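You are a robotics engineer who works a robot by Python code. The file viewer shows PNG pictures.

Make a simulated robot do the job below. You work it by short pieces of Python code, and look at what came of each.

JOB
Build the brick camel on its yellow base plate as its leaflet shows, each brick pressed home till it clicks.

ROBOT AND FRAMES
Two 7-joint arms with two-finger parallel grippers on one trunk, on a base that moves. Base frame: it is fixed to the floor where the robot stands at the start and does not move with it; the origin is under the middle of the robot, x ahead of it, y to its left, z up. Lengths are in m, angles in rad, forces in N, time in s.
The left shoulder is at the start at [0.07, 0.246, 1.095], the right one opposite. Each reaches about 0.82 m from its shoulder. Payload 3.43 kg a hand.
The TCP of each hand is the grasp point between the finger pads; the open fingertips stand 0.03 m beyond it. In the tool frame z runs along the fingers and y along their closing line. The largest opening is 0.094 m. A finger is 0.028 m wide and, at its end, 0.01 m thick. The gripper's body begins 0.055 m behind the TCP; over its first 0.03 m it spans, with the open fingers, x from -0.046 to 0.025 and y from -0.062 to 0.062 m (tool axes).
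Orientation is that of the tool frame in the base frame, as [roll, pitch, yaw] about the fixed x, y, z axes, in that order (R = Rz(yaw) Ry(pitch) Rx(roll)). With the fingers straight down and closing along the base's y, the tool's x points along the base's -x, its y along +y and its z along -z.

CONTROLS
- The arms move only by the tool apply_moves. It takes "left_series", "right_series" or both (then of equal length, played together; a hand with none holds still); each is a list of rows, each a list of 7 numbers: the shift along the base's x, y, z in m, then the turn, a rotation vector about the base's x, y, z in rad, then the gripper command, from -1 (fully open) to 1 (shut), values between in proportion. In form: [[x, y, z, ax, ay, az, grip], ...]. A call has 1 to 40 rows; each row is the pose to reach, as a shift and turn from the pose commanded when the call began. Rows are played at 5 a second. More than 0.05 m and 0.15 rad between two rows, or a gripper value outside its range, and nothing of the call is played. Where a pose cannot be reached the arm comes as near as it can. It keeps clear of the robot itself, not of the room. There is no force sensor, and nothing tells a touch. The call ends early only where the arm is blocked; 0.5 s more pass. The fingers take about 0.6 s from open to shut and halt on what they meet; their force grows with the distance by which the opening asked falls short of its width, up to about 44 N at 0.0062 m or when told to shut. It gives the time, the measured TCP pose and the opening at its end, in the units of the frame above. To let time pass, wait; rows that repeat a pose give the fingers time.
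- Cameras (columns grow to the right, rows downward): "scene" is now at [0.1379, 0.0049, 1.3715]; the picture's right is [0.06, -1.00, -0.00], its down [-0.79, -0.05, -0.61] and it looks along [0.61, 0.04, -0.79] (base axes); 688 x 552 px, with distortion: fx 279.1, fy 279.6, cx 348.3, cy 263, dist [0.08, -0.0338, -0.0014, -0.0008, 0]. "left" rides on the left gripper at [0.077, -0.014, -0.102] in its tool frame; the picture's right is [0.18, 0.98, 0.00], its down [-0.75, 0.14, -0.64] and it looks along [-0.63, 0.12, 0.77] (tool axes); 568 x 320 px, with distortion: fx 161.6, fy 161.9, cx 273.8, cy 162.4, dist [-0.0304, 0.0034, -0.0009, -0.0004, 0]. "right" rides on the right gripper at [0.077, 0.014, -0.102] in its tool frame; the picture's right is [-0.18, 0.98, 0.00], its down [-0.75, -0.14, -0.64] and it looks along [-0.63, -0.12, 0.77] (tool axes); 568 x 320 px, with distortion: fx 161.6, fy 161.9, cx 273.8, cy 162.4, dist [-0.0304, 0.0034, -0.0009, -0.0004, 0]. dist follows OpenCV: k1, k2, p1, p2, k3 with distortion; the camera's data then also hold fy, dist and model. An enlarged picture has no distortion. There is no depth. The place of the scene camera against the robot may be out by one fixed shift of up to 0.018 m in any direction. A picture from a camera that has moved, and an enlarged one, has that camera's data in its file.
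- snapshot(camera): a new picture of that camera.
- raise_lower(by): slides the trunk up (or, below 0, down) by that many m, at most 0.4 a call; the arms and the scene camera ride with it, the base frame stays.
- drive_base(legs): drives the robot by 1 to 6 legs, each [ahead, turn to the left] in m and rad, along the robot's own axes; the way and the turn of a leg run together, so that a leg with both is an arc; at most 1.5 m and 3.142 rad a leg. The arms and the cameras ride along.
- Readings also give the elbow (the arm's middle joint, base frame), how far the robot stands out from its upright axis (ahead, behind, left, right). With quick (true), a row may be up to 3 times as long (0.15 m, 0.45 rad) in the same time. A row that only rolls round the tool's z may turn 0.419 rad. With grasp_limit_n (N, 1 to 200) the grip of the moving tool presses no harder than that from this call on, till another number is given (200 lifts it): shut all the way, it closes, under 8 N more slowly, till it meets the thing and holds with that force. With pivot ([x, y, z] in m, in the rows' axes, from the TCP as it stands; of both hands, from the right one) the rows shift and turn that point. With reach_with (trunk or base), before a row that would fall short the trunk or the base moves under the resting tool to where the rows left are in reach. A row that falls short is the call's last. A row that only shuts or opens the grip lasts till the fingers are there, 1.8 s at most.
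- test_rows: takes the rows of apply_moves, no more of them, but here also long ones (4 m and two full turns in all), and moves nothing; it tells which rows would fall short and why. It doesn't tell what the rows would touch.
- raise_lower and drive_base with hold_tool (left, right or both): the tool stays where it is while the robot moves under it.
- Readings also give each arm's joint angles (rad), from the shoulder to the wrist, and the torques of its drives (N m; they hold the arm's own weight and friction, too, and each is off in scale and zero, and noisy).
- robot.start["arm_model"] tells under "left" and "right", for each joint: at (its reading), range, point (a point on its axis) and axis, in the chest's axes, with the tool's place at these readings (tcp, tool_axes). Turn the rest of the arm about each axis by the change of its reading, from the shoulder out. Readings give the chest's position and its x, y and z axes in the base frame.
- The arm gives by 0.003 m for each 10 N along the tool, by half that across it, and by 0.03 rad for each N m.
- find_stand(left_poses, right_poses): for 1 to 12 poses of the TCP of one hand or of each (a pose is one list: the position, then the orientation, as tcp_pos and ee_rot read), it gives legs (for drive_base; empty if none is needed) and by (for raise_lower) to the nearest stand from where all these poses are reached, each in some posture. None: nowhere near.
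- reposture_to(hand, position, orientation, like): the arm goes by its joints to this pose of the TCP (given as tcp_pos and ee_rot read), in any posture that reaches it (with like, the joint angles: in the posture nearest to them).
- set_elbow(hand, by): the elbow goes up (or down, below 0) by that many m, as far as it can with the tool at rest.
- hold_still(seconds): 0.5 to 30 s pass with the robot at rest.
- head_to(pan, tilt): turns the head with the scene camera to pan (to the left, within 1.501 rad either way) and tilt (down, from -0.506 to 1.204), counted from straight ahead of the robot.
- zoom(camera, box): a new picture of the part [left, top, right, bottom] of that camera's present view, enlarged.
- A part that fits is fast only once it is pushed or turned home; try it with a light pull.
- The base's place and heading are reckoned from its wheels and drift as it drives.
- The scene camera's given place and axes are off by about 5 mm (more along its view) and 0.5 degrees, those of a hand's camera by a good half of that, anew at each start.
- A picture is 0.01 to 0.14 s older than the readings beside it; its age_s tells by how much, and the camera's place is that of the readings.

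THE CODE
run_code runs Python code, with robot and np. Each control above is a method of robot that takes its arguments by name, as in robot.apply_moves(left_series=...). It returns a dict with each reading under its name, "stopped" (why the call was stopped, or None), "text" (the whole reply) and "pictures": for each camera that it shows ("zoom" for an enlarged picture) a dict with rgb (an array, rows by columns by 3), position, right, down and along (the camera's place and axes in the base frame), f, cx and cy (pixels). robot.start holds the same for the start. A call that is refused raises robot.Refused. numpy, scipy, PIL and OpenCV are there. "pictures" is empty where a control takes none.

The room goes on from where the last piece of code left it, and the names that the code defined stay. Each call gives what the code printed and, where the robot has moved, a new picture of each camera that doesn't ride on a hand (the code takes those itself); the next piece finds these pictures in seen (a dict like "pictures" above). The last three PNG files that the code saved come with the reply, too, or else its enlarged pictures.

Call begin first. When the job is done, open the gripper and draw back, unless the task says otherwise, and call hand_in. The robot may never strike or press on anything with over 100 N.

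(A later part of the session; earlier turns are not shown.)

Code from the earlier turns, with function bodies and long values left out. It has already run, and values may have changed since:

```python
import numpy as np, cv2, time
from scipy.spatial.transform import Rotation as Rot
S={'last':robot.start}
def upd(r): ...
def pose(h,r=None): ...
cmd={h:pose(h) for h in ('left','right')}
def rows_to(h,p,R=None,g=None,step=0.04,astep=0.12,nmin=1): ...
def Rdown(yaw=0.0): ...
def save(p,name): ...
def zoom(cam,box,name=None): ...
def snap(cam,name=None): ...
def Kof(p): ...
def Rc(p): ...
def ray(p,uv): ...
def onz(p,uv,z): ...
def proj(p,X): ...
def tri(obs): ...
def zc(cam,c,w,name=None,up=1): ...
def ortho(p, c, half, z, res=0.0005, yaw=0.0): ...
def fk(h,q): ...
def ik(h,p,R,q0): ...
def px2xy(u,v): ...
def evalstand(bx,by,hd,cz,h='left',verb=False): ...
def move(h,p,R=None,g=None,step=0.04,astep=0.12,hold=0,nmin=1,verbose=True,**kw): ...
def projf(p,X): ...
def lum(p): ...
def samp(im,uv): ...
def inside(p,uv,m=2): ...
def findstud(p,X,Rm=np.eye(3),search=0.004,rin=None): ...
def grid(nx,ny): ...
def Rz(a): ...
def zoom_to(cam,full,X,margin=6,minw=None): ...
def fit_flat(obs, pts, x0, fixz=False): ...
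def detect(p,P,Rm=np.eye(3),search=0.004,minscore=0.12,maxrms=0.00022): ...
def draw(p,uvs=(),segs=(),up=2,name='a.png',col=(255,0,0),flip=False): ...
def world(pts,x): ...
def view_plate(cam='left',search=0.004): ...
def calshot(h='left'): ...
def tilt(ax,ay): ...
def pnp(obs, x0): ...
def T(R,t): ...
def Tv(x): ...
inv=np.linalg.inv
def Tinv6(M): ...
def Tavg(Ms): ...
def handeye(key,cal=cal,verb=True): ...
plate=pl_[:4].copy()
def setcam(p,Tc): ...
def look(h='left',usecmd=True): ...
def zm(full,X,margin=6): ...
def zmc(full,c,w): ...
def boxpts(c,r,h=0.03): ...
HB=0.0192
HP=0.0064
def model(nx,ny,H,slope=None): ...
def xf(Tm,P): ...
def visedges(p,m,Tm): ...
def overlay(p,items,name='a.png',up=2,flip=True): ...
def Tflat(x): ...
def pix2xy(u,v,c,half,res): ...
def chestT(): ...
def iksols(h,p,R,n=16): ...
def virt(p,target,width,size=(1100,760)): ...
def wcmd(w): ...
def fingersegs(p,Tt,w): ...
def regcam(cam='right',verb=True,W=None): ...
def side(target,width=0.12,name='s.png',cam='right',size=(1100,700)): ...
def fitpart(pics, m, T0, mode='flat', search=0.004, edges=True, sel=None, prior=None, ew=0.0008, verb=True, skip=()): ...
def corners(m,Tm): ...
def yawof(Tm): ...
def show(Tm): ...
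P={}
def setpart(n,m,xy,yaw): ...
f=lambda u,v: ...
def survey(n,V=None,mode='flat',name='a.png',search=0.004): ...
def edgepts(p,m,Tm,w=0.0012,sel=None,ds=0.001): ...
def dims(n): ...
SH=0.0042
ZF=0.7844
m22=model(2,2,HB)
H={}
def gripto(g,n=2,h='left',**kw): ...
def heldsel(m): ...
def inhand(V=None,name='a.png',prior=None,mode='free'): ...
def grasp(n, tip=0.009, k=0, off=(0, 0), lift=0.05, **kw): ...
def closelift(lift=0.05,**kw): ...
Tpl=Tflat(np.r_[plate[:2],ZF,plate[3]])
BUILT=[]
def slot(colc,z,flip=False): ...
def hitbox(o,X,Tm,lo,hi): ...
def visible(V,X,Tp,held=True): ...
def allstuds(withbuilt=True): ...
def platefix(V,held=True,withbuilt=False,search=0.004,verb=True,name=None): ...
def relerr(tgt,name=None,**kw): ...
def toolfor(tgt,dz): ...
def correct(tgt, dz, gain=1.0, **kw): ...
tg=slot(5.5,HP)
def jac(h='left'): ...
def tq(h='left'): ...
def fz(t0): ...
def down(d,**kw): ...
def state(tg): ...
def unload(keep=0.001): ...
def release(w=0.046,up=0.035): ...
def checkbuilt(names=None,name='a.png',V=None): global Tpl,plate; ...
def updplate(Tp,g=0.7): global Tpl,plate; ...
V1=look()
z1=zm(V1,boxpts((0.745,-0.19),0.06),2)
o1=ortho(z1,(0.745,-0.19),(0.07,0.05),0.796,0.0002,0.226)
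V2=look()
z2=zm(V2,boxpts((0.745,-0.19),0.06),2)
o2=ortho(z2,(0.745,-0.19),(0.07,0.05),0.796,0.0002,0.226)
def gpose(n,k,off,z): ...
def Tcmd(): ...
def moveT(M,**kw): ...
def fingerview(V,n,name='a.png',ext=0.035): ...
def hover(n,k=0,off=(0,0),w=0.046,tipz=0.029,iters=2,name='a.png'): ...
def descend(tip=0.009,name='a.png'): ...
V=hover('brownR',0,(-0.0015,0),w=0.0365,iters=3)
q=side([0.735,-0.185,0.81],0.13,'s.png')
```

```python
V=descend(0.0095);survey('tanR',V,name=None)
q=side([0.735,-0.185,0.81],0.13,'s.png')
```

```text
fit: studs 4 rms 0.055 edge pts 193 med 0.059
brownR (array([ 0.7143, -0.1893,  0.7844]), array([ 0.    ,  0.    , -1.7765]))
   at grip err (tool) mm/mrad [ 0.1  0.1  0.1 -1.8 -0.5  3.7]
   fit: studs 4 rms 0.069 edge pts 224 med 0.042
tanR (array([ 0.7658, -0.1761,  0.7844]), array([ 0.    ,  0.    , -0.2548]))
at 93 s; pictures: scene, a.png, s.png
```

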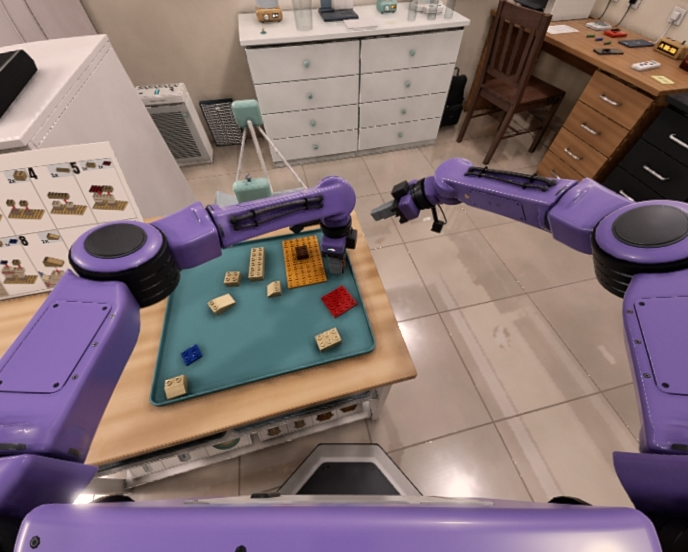

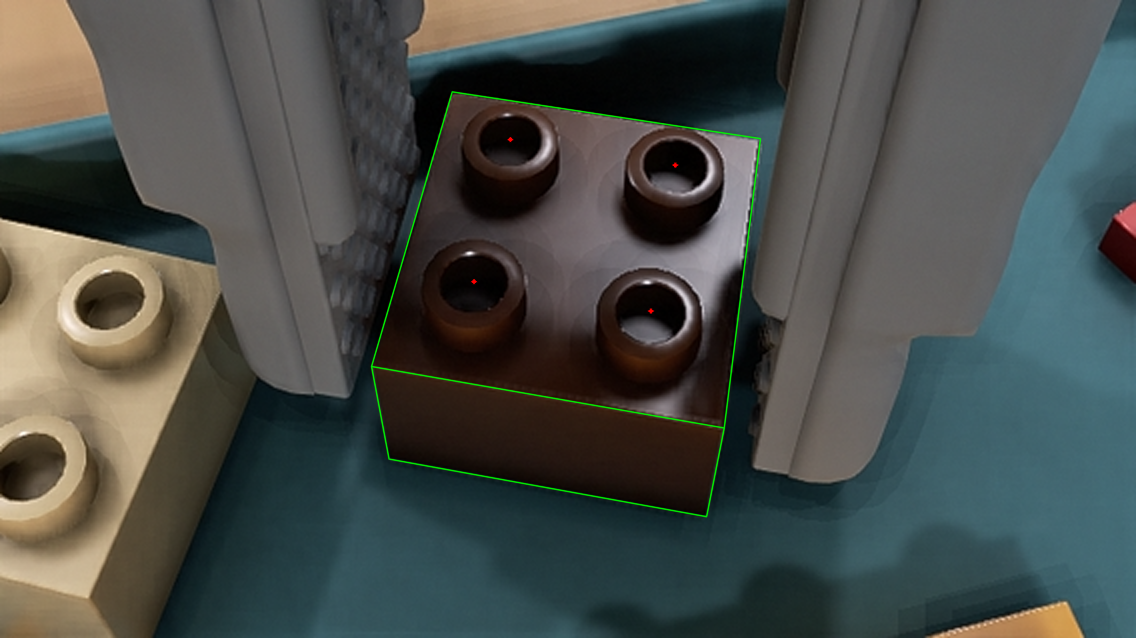

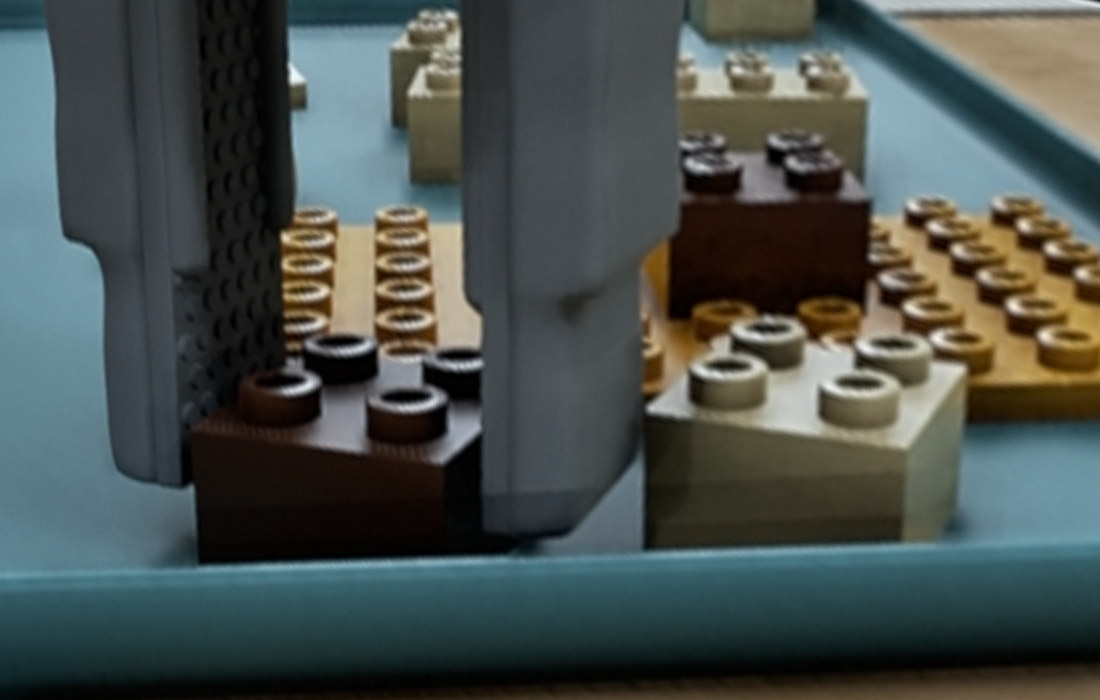

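```python
def topz(): return ZF+max([HP]+[Tm[2,3]+m['H'] for n,m,Tm in BUILT])+SH
def carry(tg,via=None):
    p,R=toolfor(tg,0.0);below=-(T(Rdown(0),[0,0,0])@H['T'])[2,3]
    zs=max(topz()+0.025+below,0.885,cmd['left'][0][2])
    if zs>cmd['left'][0][2]+0.002: move('left',np.r_[cmd['left'][0][:2],zs],verbose=False)
    if via is not None: move('left',np.r_[via[0],zs],Rdown(via[1]),verbose=False)
    move('left',np.r_[p[:2],zs],R)
def align(tg,dz=0.0065,n=4,bias=(0.0002,0),tol=0.00035,start=0.014):
    H['tg']=tg;tb=tg@T(np.eye(3),[bias[0],bias[1],0])
    if start is not None: move('left',*toolfor(tg,start),step=0.012,verbose=False)
    H['t0']=tq();e=state(tg)
    for i in range(n):
        if np.abs(e[:2]-bias).max()<tol and abs(e[2]-dz)<0.0012 and np.abs(e[3:]).max()<0.006: break
        correct(tb,dz,gain=0.9 if i==0 else 0.7,verbose=False,step=0.006);e=state(tg)
    H['t0']=tq();H['e']=e
    return e
def views(tg,wd=0.10,name='a.png'):
    m=H['m'];q=side(xf(Tpl@tg,[0,0,0.01]),wd,None)
    overlay(q,[(m,Tpl@tg,(255,0,255))],'s.png',1,False)
    z=zm(H['V'],np.r_[corners(m,H['Tb']),xf(H['Tp']@tg,[[-m['a']-0.01,0.03,-0.015],[-m['a']-0.01,-0.03,-0.015]])],4);overlay(z,[(m,H['Tb']),(m,H['Tp']@tg,(255,0,255))],name)
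def press(tg,maxgive=0.014,step=0.0015,extra=0.0015,done=0.0006):
    for i in range(20):
        down(step);e=state(tg);gv=H['give'][2]/1000;H['e']=e
        if e[2]<done:
            if extra: down(extra);e=state(tg)
            print('seated');return True
        if e[2]>0.0037 and gv>0.004: print('stands on the studs');return False
        if gv>maxgive: print('give limit');return False
        if np.abs(e[3:5]).max()>0.04: print('tilting');return False
    return False
def finish(tg,up=0.035,w=0.046):
    unload();state(tg)
    release(w,up);BUILT.append((H['n'],H['m'],tg));H.pop('m')
    V,Tp=checkbuilt([H['n']]);updplate(Tp)
closelift();tg=slot(1.5,HP);carry(tg);align(tg);views(tg)
```

```text
left at [ 0.7135 -0.1877  0.8245] w 0.0303 err mm [-1.4  0.8  0.9] mrad [-3.  4.  4.] q [ 1.53  0.19  1.37  1.14 -1.02 -1.63 -0.33]  
   fit: studs 3 rms 0.063 edge pts 92 med 0.017
   in hand (mm, ahead/left/up of TCP) [  1.45   0.19 -39.84] rot mrad [ 0.8  0.8 -5.1]
left at [ 0.7149 -0.1872  0.8744] w 0.0303 err mm [-0.   1.3  0.8] mrad [-3.  4.  4.] q [ 1.63  0.21  1.39  1.17 -0.91 -1.73 -0.28]  
   fit: studs 4 rms 0.062 edge pts 92 med 0.018
   in hand (mm, ahead/left/up of TCP) [  1.53   0.12 -39.92] rot mrad [-4.1 -3.1 -1.6]
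left at [ 0.6887 -0.1052  0.8844] w 0.0303 err mm [-1.4  1.3 -0.6] mrad [-3. -4.  1.] q [ 1.98  0.4   0.98  1.49 -0.73 -1.43  1.55]  
cmdz 0.8447 | slot mm [ 0.53  1.17 14.16] mrad [-1.  2. -2.] | hand [  1.5   0.  -39.9] [-6. -1. -4.] | give [0.2 1.3 0.2] | F [0. 0. 0.] | pl [-0.6  0.3 -1.9]
cmdz 0.8378 | slot mm [-0.73 -0.41  6.71] mrad [-5. -3. -4.] | hand [  1.6   0.  -40.1] [-8. -1. -5.] | give [-0.8  0.7 -0.2] | F [0.4 0.2 0.6] | pl [ 0.   0.  -0.7]
cmdz 0.8377 | slot mm [-0.43 -0.38  6.38] mrad [ 3. -4.  4.] | hand [  1.6   0.  -40.1] [-8. -1. -5.] | give [-1.2  0.1 -0.4] | F [0.1 0.6 1.3] | pl [-0.8  0.4 -0.5]
cmdz 0.8378 | slot mm [0.15 0.25 6.29] mrad [ 1.  9. -0.] | hand [  1.5   0.  -39.9] [-6. -1. -3.] | give [-0.6  0.7 -0.7] | F [-3.5  1.7  3.5] | pl [ 1.1 -0.1 -0.5]
cmdz 0.8379 | slot mm [ 0.07 -0.22  6.78] mrad [-2.  1. -2.] | hand [  1.6   0.  -40.1] [-8. -1. -5.] | give [-0.8  0.4 -0.2] | F [-3.5  3.   4. ] | pl [ 0.2 -0.4 -0.3]
at 104 s; pictures: scene, b.png, s.png, a.png
```

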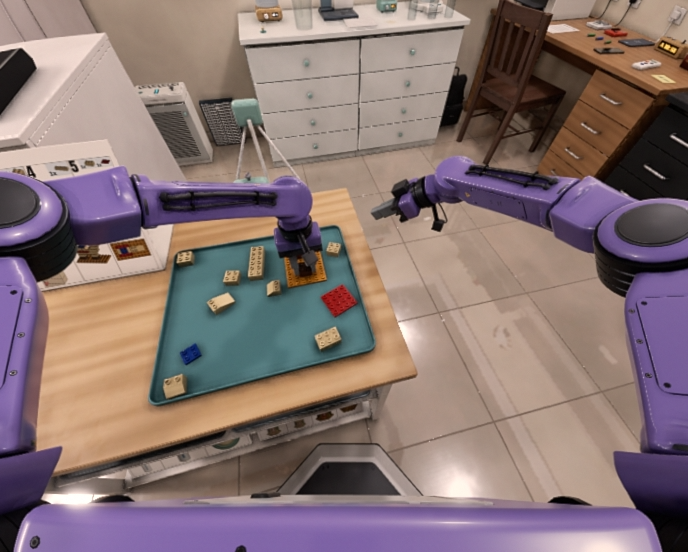

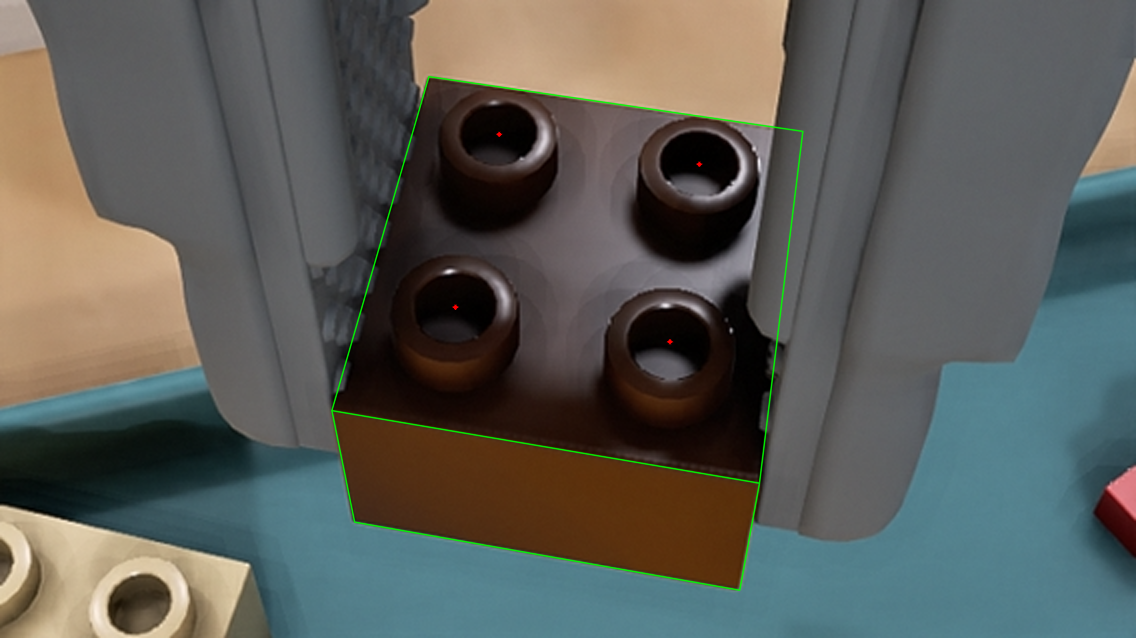

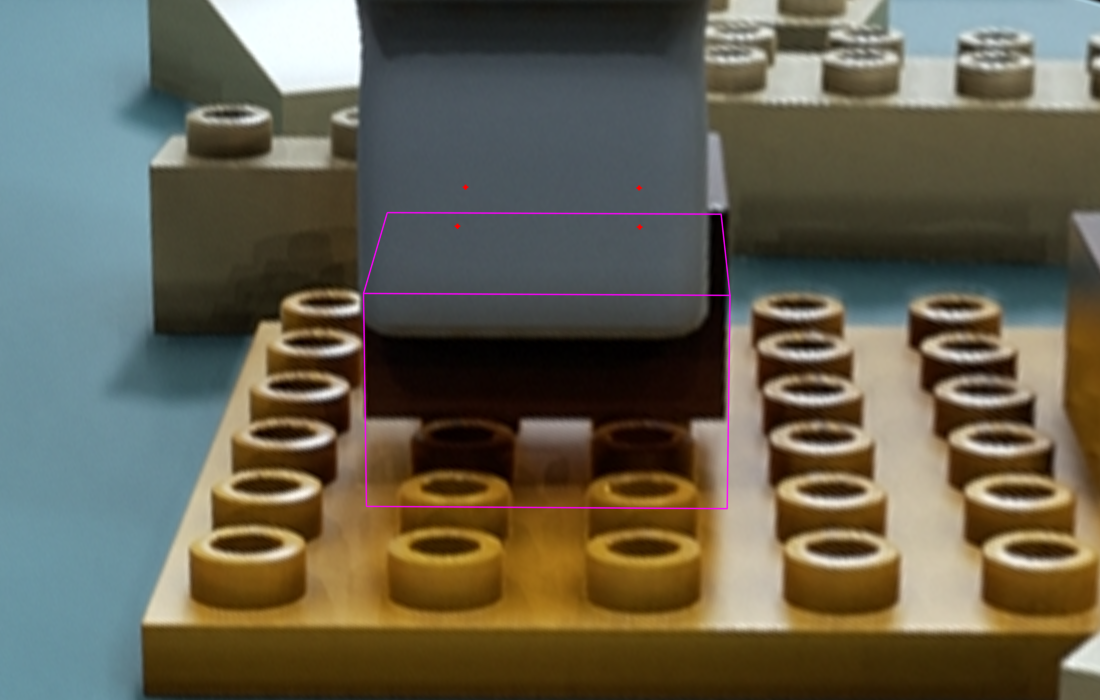

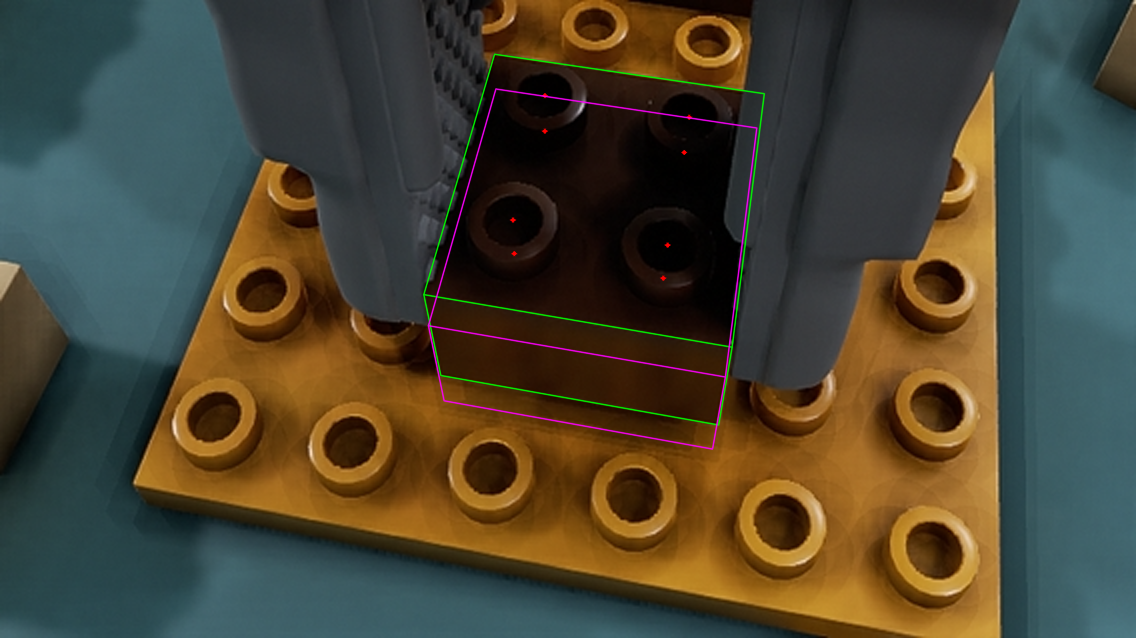

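```python
if press(tg): finish(tg)
q=side(xf(Tpl,[-0.016,0,0.02]),0.15,'s.png')
```

```text
cmdz 0.8364 | slot mm [ 0.24 -0.23  6.13] mrad [ 0. -7.  1.] | hand [  1.5   0.  -39.9] [-7. -1. -3.] | give [-0.9  0.3  0.4] | F [ 3.9 -3.  -4.2] | pl [ 0.4  0.2 -0.3]
cmdz 0.8349 | slot mm [-0.19 -0.05  3.63] mrad [-1. -7. -1.] | hand [  1.6   0.  -40.1] [-7. -2. -5.] | give [-1.4  0.4 -0.4] | F [ 4.1 -4.  -3.9] | pl [-0.4  0.2 -0.3]
cmdz 0.8334 | slot mm [ 0.62 -0.14  2.95] mrad [-0. -7. -1.] | hand [  1.6   0.  -40.1] [-8. -2. -5.] | give [-0.6  0.5  0.4] | F [ 3.9 -3.  -4.6] | pl [ 0.6  0.3 -0.4]
cmdz 0.8319 | slot mm [ 0.65 -0.17  2.58] mrad [-2. -9. -3.] | hand [  1.6  -0.  -40.1] [-9. -3. -5.] | give [-0.6  0.5  1.6] | F [ 4.3 -3.4 -5.8] | pl [0.6 0.3 0.3]
cmdz 0.8304 | slot mm [ 0.7  -0.14  2.26] mrad [  1. -10.  -2.] | hand [  1.6   0.  -40.1] [-7. -4. -5.] | give [-0.6  0.4  2.8] | F [ 4.4 -3.4 -9.4] | pl [-1.3  0.4 -0.2]
cmdz 0.8289 | slot mm [ 0.76 -0.15  2.02] mrad [  0. -12.  -2.] | hand [  1.7   0.  -40.2] [-7. -4. -5.] | give [-0.7  0.4  4.1] | F [  5.   -3.7 -11.8] | pl [-1.3  0.4 -1. ]
cmdz 0.8274 | slot mm [ 0.51 -0.13  0.1 ] mrad [ -2. -10.  -1.] | hand [  1.4   0.  -39.8] [-6. -3. -3.] | give [-0.7  0.6  3.3] | F [  4.2  -1.3 -11.5] | pl [-0.4  0.7  0.4]
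cmdz 0.8259 | slot mm [ 0.51 -0.12 -0.5 ] mrad [ 1. -8. -1.] | hand [  1.5   0.  -39.9] [-5. -3. -4.] | give [-0.6  0.5  4.3] | F [  5.8  -2.  -12.6] | pl [-0.4  1.  -0.3]
seated
cmdz 0.8292 | slot mm [ 0.6  -0.1  -0.66] mrad [-0. -9. -1.] | hand [  1.5   0.  -39.9] [-6. -4. -4.] | give [-0.6  0.6  0.8] | F [-0.3  1.6 -3.1] | pl [-0.4  1.1  0. ]
   plate: studs 19 of 19 med 0.015 outl 0 off mm/mrad [ 0.5  0.8  0.2 -2.2  2.9 -0.1]
   fit: studs 4 rms 0.049 edge pts 193 med 0.057
brownR vs slot mm [ 0.51  0.1  -0.86] mrad [ 3. -7. -0.]
at 110 s; pictures: scene, a.png, s.png
```

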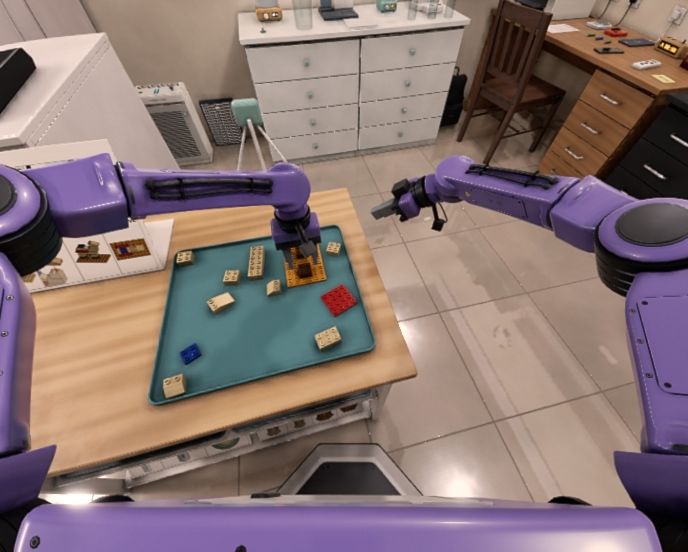

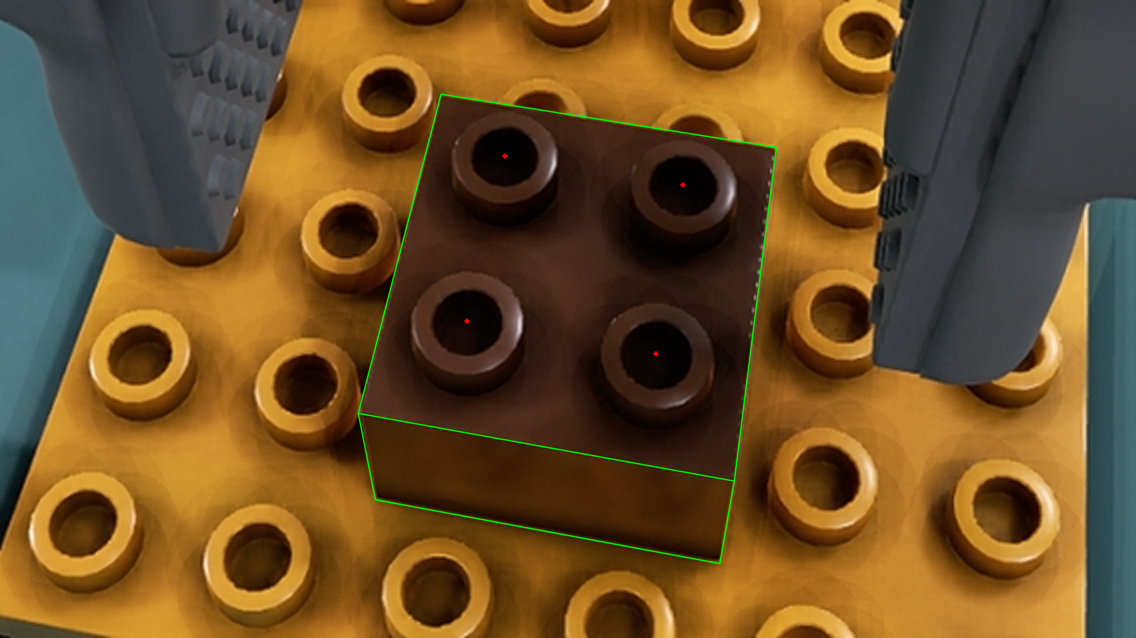

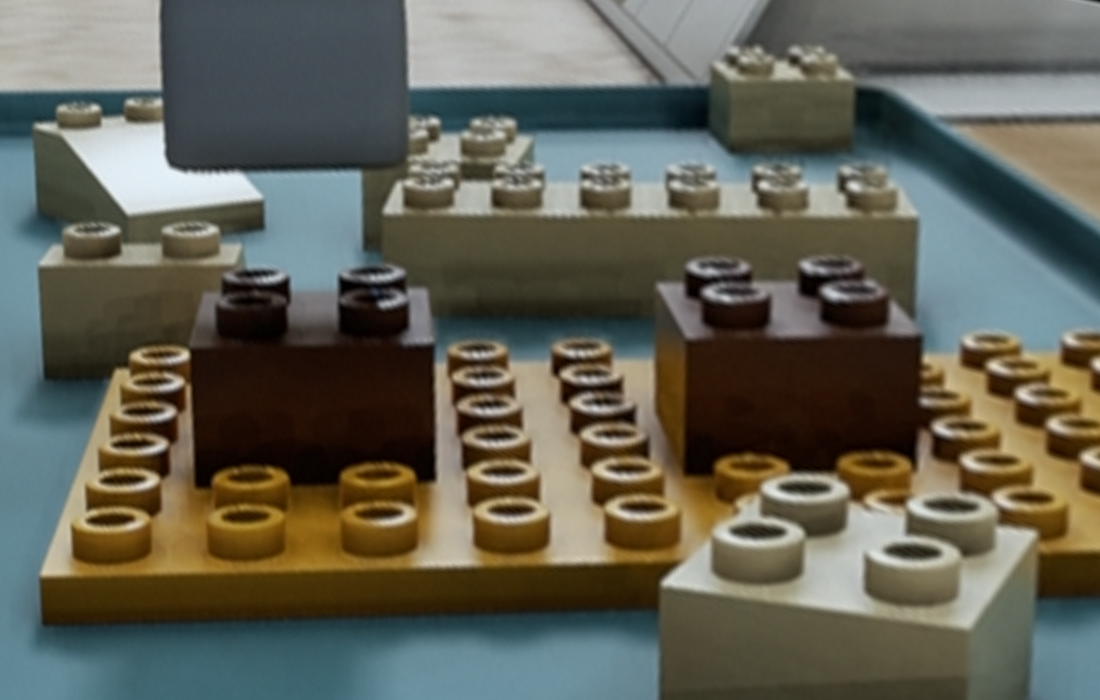

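```python
def lift_clear(z=None):
    z=z or max(topz()+0.03+0.025,0.89)
    if cmd['left'][0][2]<z: move('left',np.r_[cmd['left'][0][:2],z],verbose=False)
def turnpart(n,k): P[n]['T']=P[n]['T']@T(Rz(k*np.pi/2),[0,0,0])
def hover(n,k=0,off=(0,0),w=0.046,tipz=0.029,iters=2,name='a.png'):
    zt=ZF+tipz+0.03;M=gpose(n,k,off,zt)
    lift_clear()
    hi=M.copy();hi[2,3]=max(cmd['left'][0][2],0.885)
    moveT(hi,g=wcmd(w),verbose=False)
    if hi[2,3]>0.895: hi[2,3]=0.885;moveT(hi,verbose=False)
    survey(n,name=None)
    moveT(gpose(n,k,off,zt),step=0.02,verbose=False)
    for i in range(iters):
        V=look();survey(n,V,name=None);D=inv(V['Tt'])@gpose(n,k,off,zt);d=Tinv6(D);print('   hover err (tool) mm/mrad',np.round(d*1000,1))
        if i==iters-1 or (np.abs(d[:2]).max()<0.0006 and np.abs(d[3:]).max()<0.005): break
        moveT(Tcmd()@Tv(d*0.8),verbose=False)
    H['gp']=(n,k,off,zt)
    if name: fingerview(V,n,name)
    return V
turnpart('tanM',-1)
hover('tanM',w=0.044);descend(0.009,name='c.png');closelift()
tg=slot(5.5,HP+HB);carry(tg);align(tg);views(tg)
```

```text
fit: studs 4 rms 0.025 edge pts 193 med 0.023
tanM (array([0.6774, 0.0724, 0.7844]), array([ 0.    ,  0.    , -1.5347]))
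   fit: studs 4 rms 0.035 edge pts 193 med 0.035
tanM (array([0.6771, 0.0721, 0.7844]), array([ 0.   ,  0.   , -1.534]))
   hover err (tool) mm/mrad [-1.2  0.7  0.3  0.9  1.3 -3.2]
   fit: studs 4 rms 0.027 edge pts 193 med 0.042
tanM (array([0.6778, 0.0721, 0.7844]), array([ 0.    ,  0.    , -1.5319]))
   hover err (tool) mm/mrad [-0.   0.8 -0.2  0.4  1.4 -3.6]
   fit: studs 4 rms 0.068 edge pts 193 med 0.145
tanM (array([0.6775, 0.0724, 0.7844]), array([ 0.    ,  0.    , -1.5385]))
   at grip err (tool) mm/mrad [ 0.4  0.1 -1.  -1.  -0.2  5.6]
left at [0.6768 0.0719 0.8203] w 0.0304 err mm [-1.2  0.5 -2.9] mrad [-0.  2. -0.] q [ 1.71  0.93  1.19  1.63 -1.05 -1.54 -0.39]  
   fit: studs 4 rms 0.045 edge pts 92 med 0.013
   in hand (mm, ahead/left/up of TCP) [  0.44   0.14 -38.93] rot mrad [-1.4 -1.7 -3.4]
left at [0.6778 0.0716 0.8737] w 0.0304 err mm [-0.2  0.2  0.5] mrad [-0.  2. -0.] q [ 1.81  0.95  1.21  1.66 -0.94 -1.66 -0.34]  
   fit: studs 4 rms 0.074 edge pts 91 med 0.036
   in hand (mm, ahead/left/up of TCP) [  0.49   0.12 -39.1 ] rot mrad [-3.6  1.6 -3.2]
left at [ 0.7535 -0.0899  0.885 ] w 0.0304 err mm [-0.1  1.6  0. ] mrad [ 3.  0. -1.] q [ 1.88  0.29  0.98  1.14 -0.63 -1.52  1.37]  
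cmdz 0.8631 | slot mm [ 0.27 -0.57 14.48] mrad [-2. -9. -6.] | hand [  0.2  -0.1 -38.4] [-9. -8. -5.] | give [ 0.7 -0.4 -0.2] | F [0. 0. 0.] | pl [0.1 1.  1.3]
cmdz 0.8559 | slot mm [-0.09  0.56  7.01] mrad [ 2. -2.  3.] | hand [  0.4   0.  -38.8] [-6. -7. -4.] | give [ 0.   0.  -0.1] | F [ 2.5 -1.1 -1.3] | pl [-0.7  0.1  1.4]
cmdz 0.8556 | slot mm [-0.33  0.64  6.65] mrad [ 1. -1.  3.] | hand [  0.3   0.  -38.7] [-8. -7. -5.] | give [-0.5  0.4 -0.2] | F [ 3.7 -1.2 -1.6] | pl [-0.7  0.2  1.1]
cmdz 0.8555 | slot mm [-0.12  0.49  6.52] mrad [ 1. -1.  4.] | hand [  0.3  -0.  -38.7] [-7. -7. -5.] | give [-0.7  0.6 -0.2] | F [ 2.1 -0.8 -0.5] | pl [-0.7 -0.   0.2]
cmdz 0.8554 | slot mm [ 0.73 -0.78  6.56] mrad [-6.  0. -4.] | hand [  0.3  -0.  -38.7] [-7. -7. -5.] | give [ 0.1  0.1 -0.2] | F [ 2.3 -0.5 -0.5] | pl [-0.   0.3  0.5]
at 127 s; pictures: scene, b.png, s.png, a.png
```

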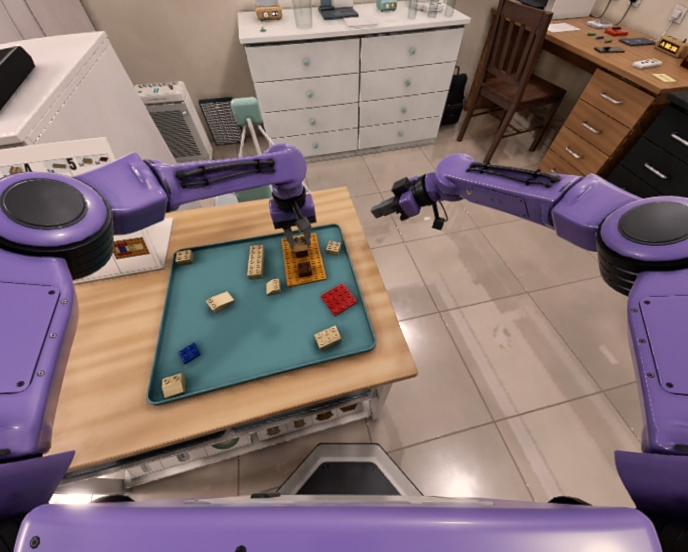

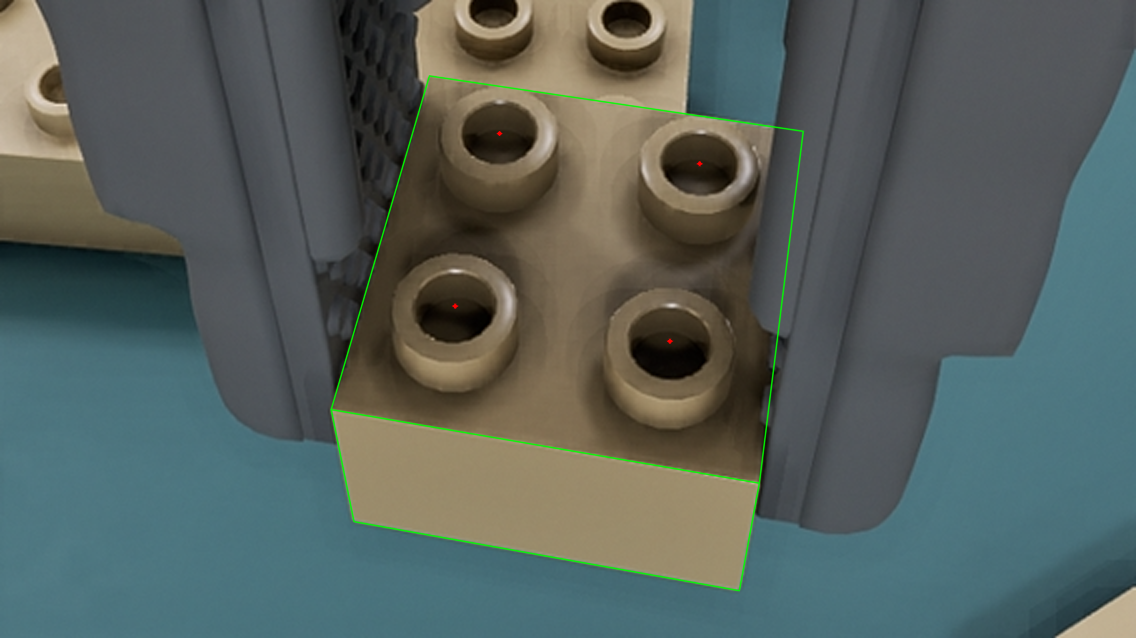

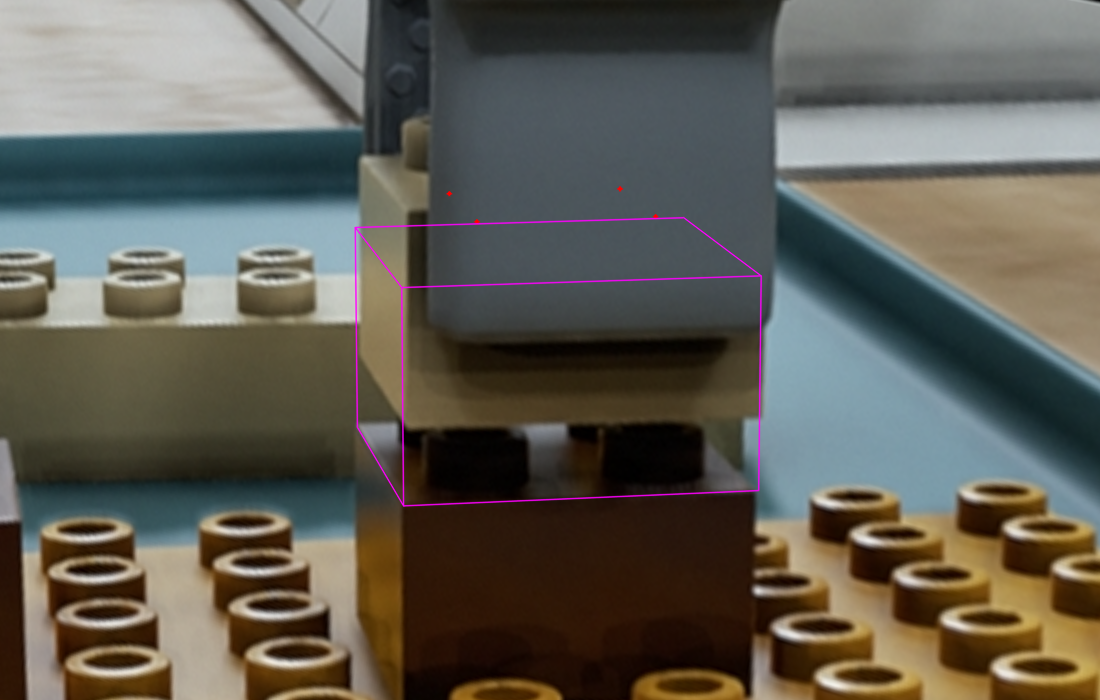

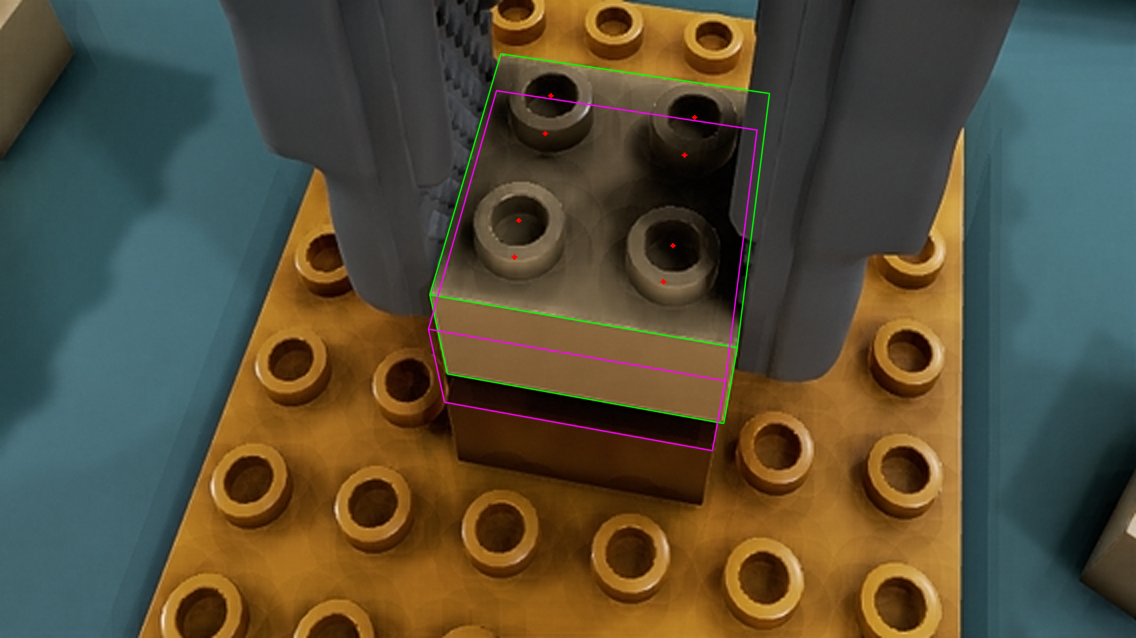

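```python
def nudge(e,dz,bias,g=0.6,rot=False):
    d=-(Tpl@H['tg'])[:3,:3]@np.r_[(e[:2]-bias)*g,e[2]-dz]
    if rot:
        M=Tcmd();c=H['Tb'][:3,3];Rw=Rot.from_rotvec(-(Tpl@H['tg'])[:3,:3]@e[3:]*g)
        M=T(np.eye(3),c+d)@T(Rw,[0,0,0])@T(np.eye(3),-c)@M;moveT(M,verbose=False,step=0.006)
    else: move('left',cmd['left'][0]+d,verbose=False,step=0.006)
def align(tg,dz=0.006,n=6,bias=(0.0002,0),tol=0.0004,start=0.014,rtol=0.008):
    H['tg']=tg;bias=np.array(bias)
    if start is not None: move('left',*toolfor(tg,start),step=0.012,verbose=False)
    H['t0']=tq();e=state(tg)
    for i in range(n):
        rot=np.abs(e[3:]).max()>rtol
        if np.abs(e[:2]-bias).max()<tol and abs(e[2]-dz)<0.0012 and not rot: break
        nudge(e,dz,bias,0.7 if i==0 else 0.5,rot);e=state(tg)
    H['t0']=tq();H['e']=e
    return e
def press(tg,maxgive=0.014,step=0.0015,firm=0.008,done=0.0006):
    for i in range(22):
        down(step);e=state(tg);gv=H['give'][2]/1000;H['e']=e
        if e[2]<done:
            down(max(0.0015,firm-gv),step=0.002);e=state(tg);H['e']=e
            print('seated');return True
        if e[2]>0.0037 and gv>0.004: print('stands on the studs');return False
        if gv>maxgive: print('give limit');return False
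        if np.abs(e[3:5]).max()>0.04: print('tilting');return False
    return False
e=align(tg,start=None)
if np.abs(e[:2]).max()<0.0007 and press(tg): finish(tg)
q=side(xf(Tpl,[-0.016,0,0.03]),0.15,'s.png')
```

```text
cmdz 0.8554 | slot mm [ 0.73 -0.77  6.56] mrad [-6.  0. -4.] | hand [  0.3   0.  -38.7] [-7. -7. -5.] | give [ 0.1  0.1 -0.2] | F [0. 0. 0.] | pl [-0.   0.3  0.5]
cmdz 0.8549 | slot mm [0.3  0.19 6.07] mrad [-8.  1. -5.] | hand [  0.3  -0.  -38.8] [-7. -6. -5.] | give [-0.1  0.6 -0.1] | F [-4.5  2.1  3.1] | pl [-0.7  0.7  0.3]
cmdz 0.8534 | slot mm [0.49 0.31 5.15] mrad [-7.  2. -5.] | hand [  0.3   0.  -38.8] [-7. -6. -5.] | give [0.1 0.7 0.5] | F [ 2.5 -1.4 -2.2] | pl [-0.5  0.2  0.1]
cmdz 0.8519 | slot mm [-0.04  0.33  3.84] mrad [-7.  2. -5.] | hand [  0.4   0.  -38.8] [-6. -6. -4.] | give [-0.5  0.6  0.8] | F [ 3.7 -2.3 -4.3] | pl [-0.4 -0.2 -0.7]
cmdz 0.8504 | slot mm [ 0.33 -0.24  3.19] mrad [-8.  0. -5.] | hand [  0.3   0.  -38.8] [-7. -6. -5.] | give [-0.1  0.1  1.6] | F [-0.7 -0.5 -4. ] | pl [-1.2  0.8 -0.1]
cmdz 0.8489 | slot mm [ 0.35 -0.27  3.08] mrad [-9. -1. -5.] | hand [  0.3  -0.  -38.8] [-9. -6. -6.] | give [-0.1  0.1  3. ] | F [ 2.5 -1.1 -8. ] | pl [-1.4  0.9 -0.1]
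cmdz 0.8474 | slot mm [ 0.37 -0.26  2.91] mrad [-9.  0. -4.] | hand [  0.4  -0.  -38.8] [-8. -6. -5.] | give [-0.   0.2  4.4] | F [  4.2  -2.3 -10.8] | pl [-1.4  0.9 -0.3]
cmdz 0.8459 | slot mm [ 0.35 -0.25  2.95] mrad [-9. -2. -4.] | hand [  0.3   0.  -38.8] [-8. -6. -5.] | give [-0.1  0.1  5.9] | F [  5.1  -3.5 -12.3] | pl [-1.4  0.9 -0.2]
cmdz 0.8444 | slot mm [ 0.32 -0.26  0.32] mrad [-8. -2. -4.] | hand [  0.3   0.  -38.8] [-8. -7. -5.] | give [-0.1  0.1  4.7] | F [  3.4  -2.7 -11.8] | pl [-1.4  1.5 -0. ]
cmdz 0.8411 | slot mm [ 0.38 -0.19 -0.26] mrad [-7. -4. -4.] | hand [  0.4   0.  -38.8] [-8. -7. -5.] | give [-0.2  0.1  7.5] | F [  5.1  -3.5 -16.8] | pl [-1.2  0.8 -0.1]
seated
cmdz 0.8475 | slot mm [ 0.32 -0.14 -0.06] mrad [-4. -4. -3.] | hand [  0.3   0.1 -38.7] [-5. -8. -4.] | give [-0.1  0.1  1. ] | F [ 1.2 -1.  -3.4] | pl [ 0.1  1.2 -2. ]
   plate: studs 34 of 34 med 0.024 outl 0 off mm/mrad [-0.2  0.2 -0.4 -1.4  3.2 -0.4]
   fit: studs 4 rms 0.019 edge pts 193 med 0.053
tanM vs slot mm [ 0.13 -0.06  0.14] mrad [ 1. -2. -0.]
at 135 s; pictures: scene, a.png, s.png
```

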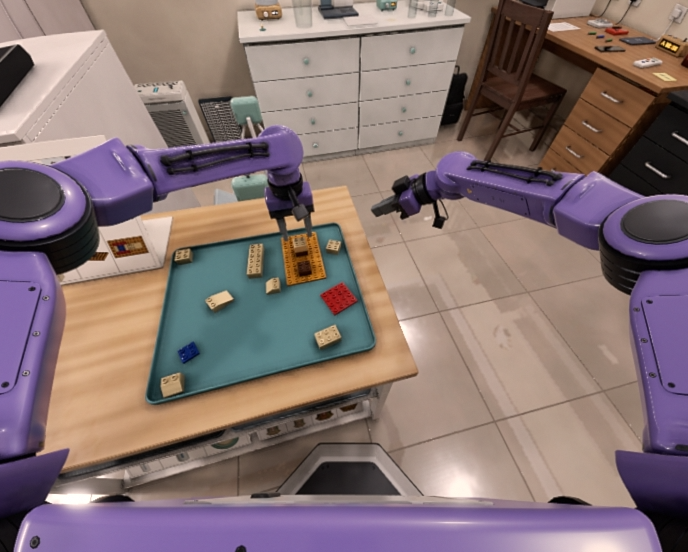

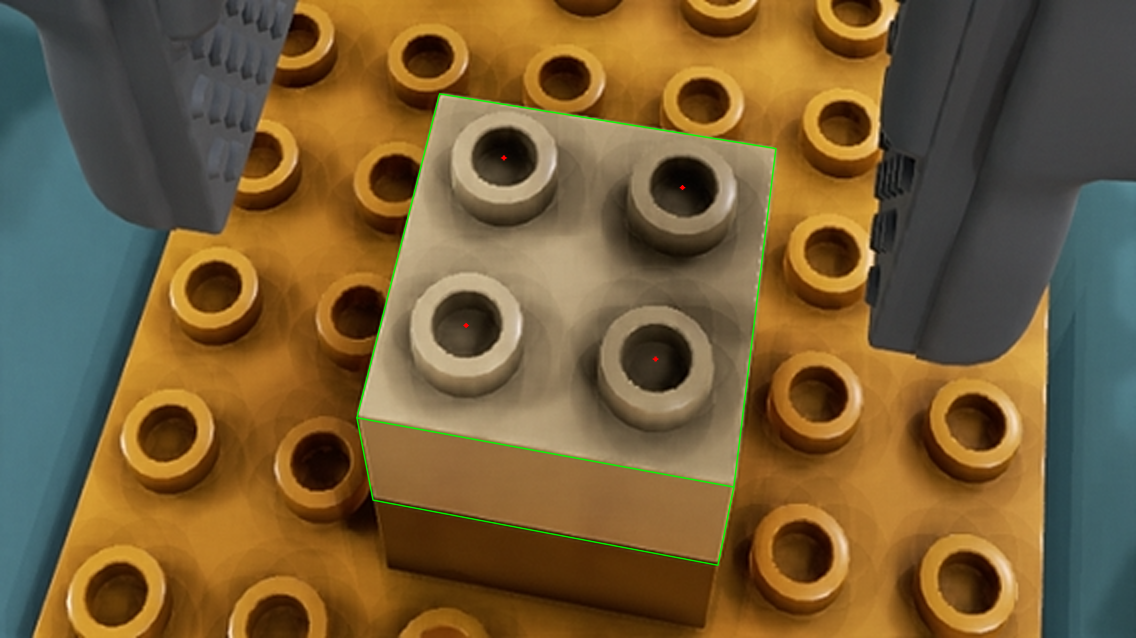

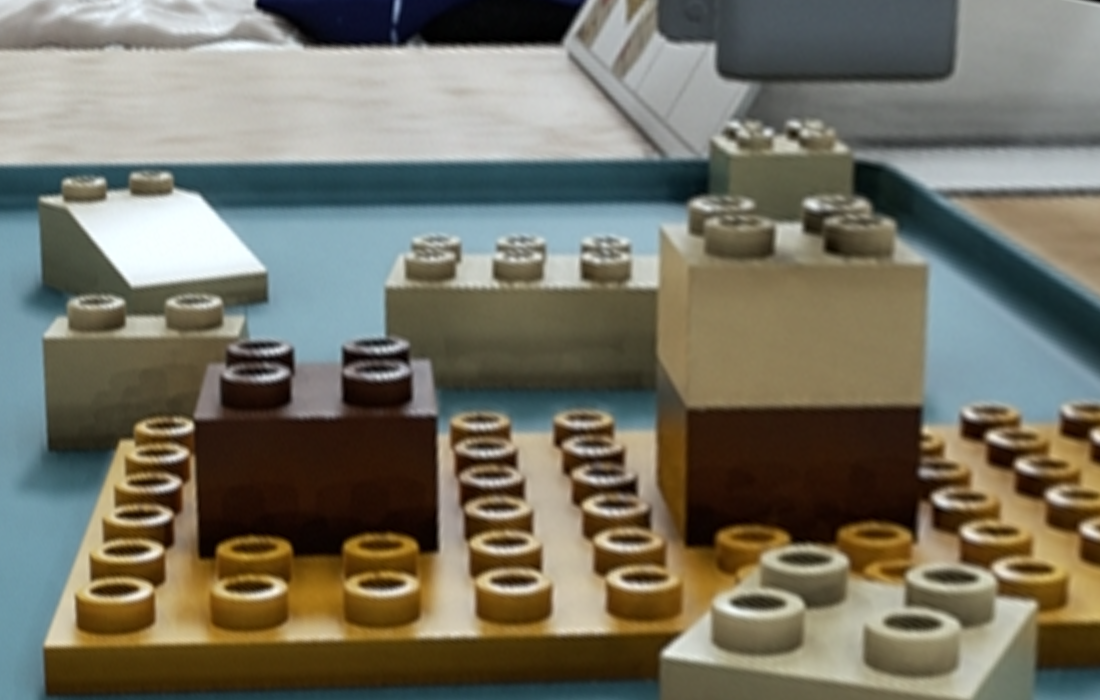

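```python
turnpart('tanR',-1)
hover('tanR',off=(-0.002,0),w=0.038,iters=3);descend(0.0095,name='c.png')
q=side([0.765,-0.176,0.81],0.10,'s.png');print(S['last']['left_joint angles'])
```

```text
fit: studs 4 rms 0.046 edge pts 193 med 0.051
tanR (array([ 0.7657, -0.1759,  0.7844]), array([ 0.    ,  0.    , -1.8237]))
   fit: studs 4 rms 0.035 edge pts 193 med 0.055
tanR (array([ 0.7655, -0.1762,  0.7844]), array([ 0.    ,  0.    , -1.8222]))
   hover err (tool) mm/mrad [-1.5  1.  -0.2 -3.6  3.5 -4.1]
   fit: studs 4 rms 0.034 edge pts 193 med 0.055
tanR (array([ 0.7657, -0.176 ,  0.7844]), array([ 0.    ,  0.    , -1.8238]))
   hover err (tool) mm/mrad [ 0.6 -0.1  0.2  2.  -4.2  4.5]
   fit: studs 4 rms 0.067 edge pts 193 med 0.063
tanR (array([ 0.7658, -0.1768,  0.7844]), array([ 0.    ,  0.    , -1.8231]))
   at grip err (tool) mm/mrad [-0.4  0.2  0.   1.8 -4.2  4.1]
[1.557, 0.056, 1.312, 0.796, -0.908, -1.648, -0.583]
at 143 s; pictures: scene, a.png, c.png, s.png
```

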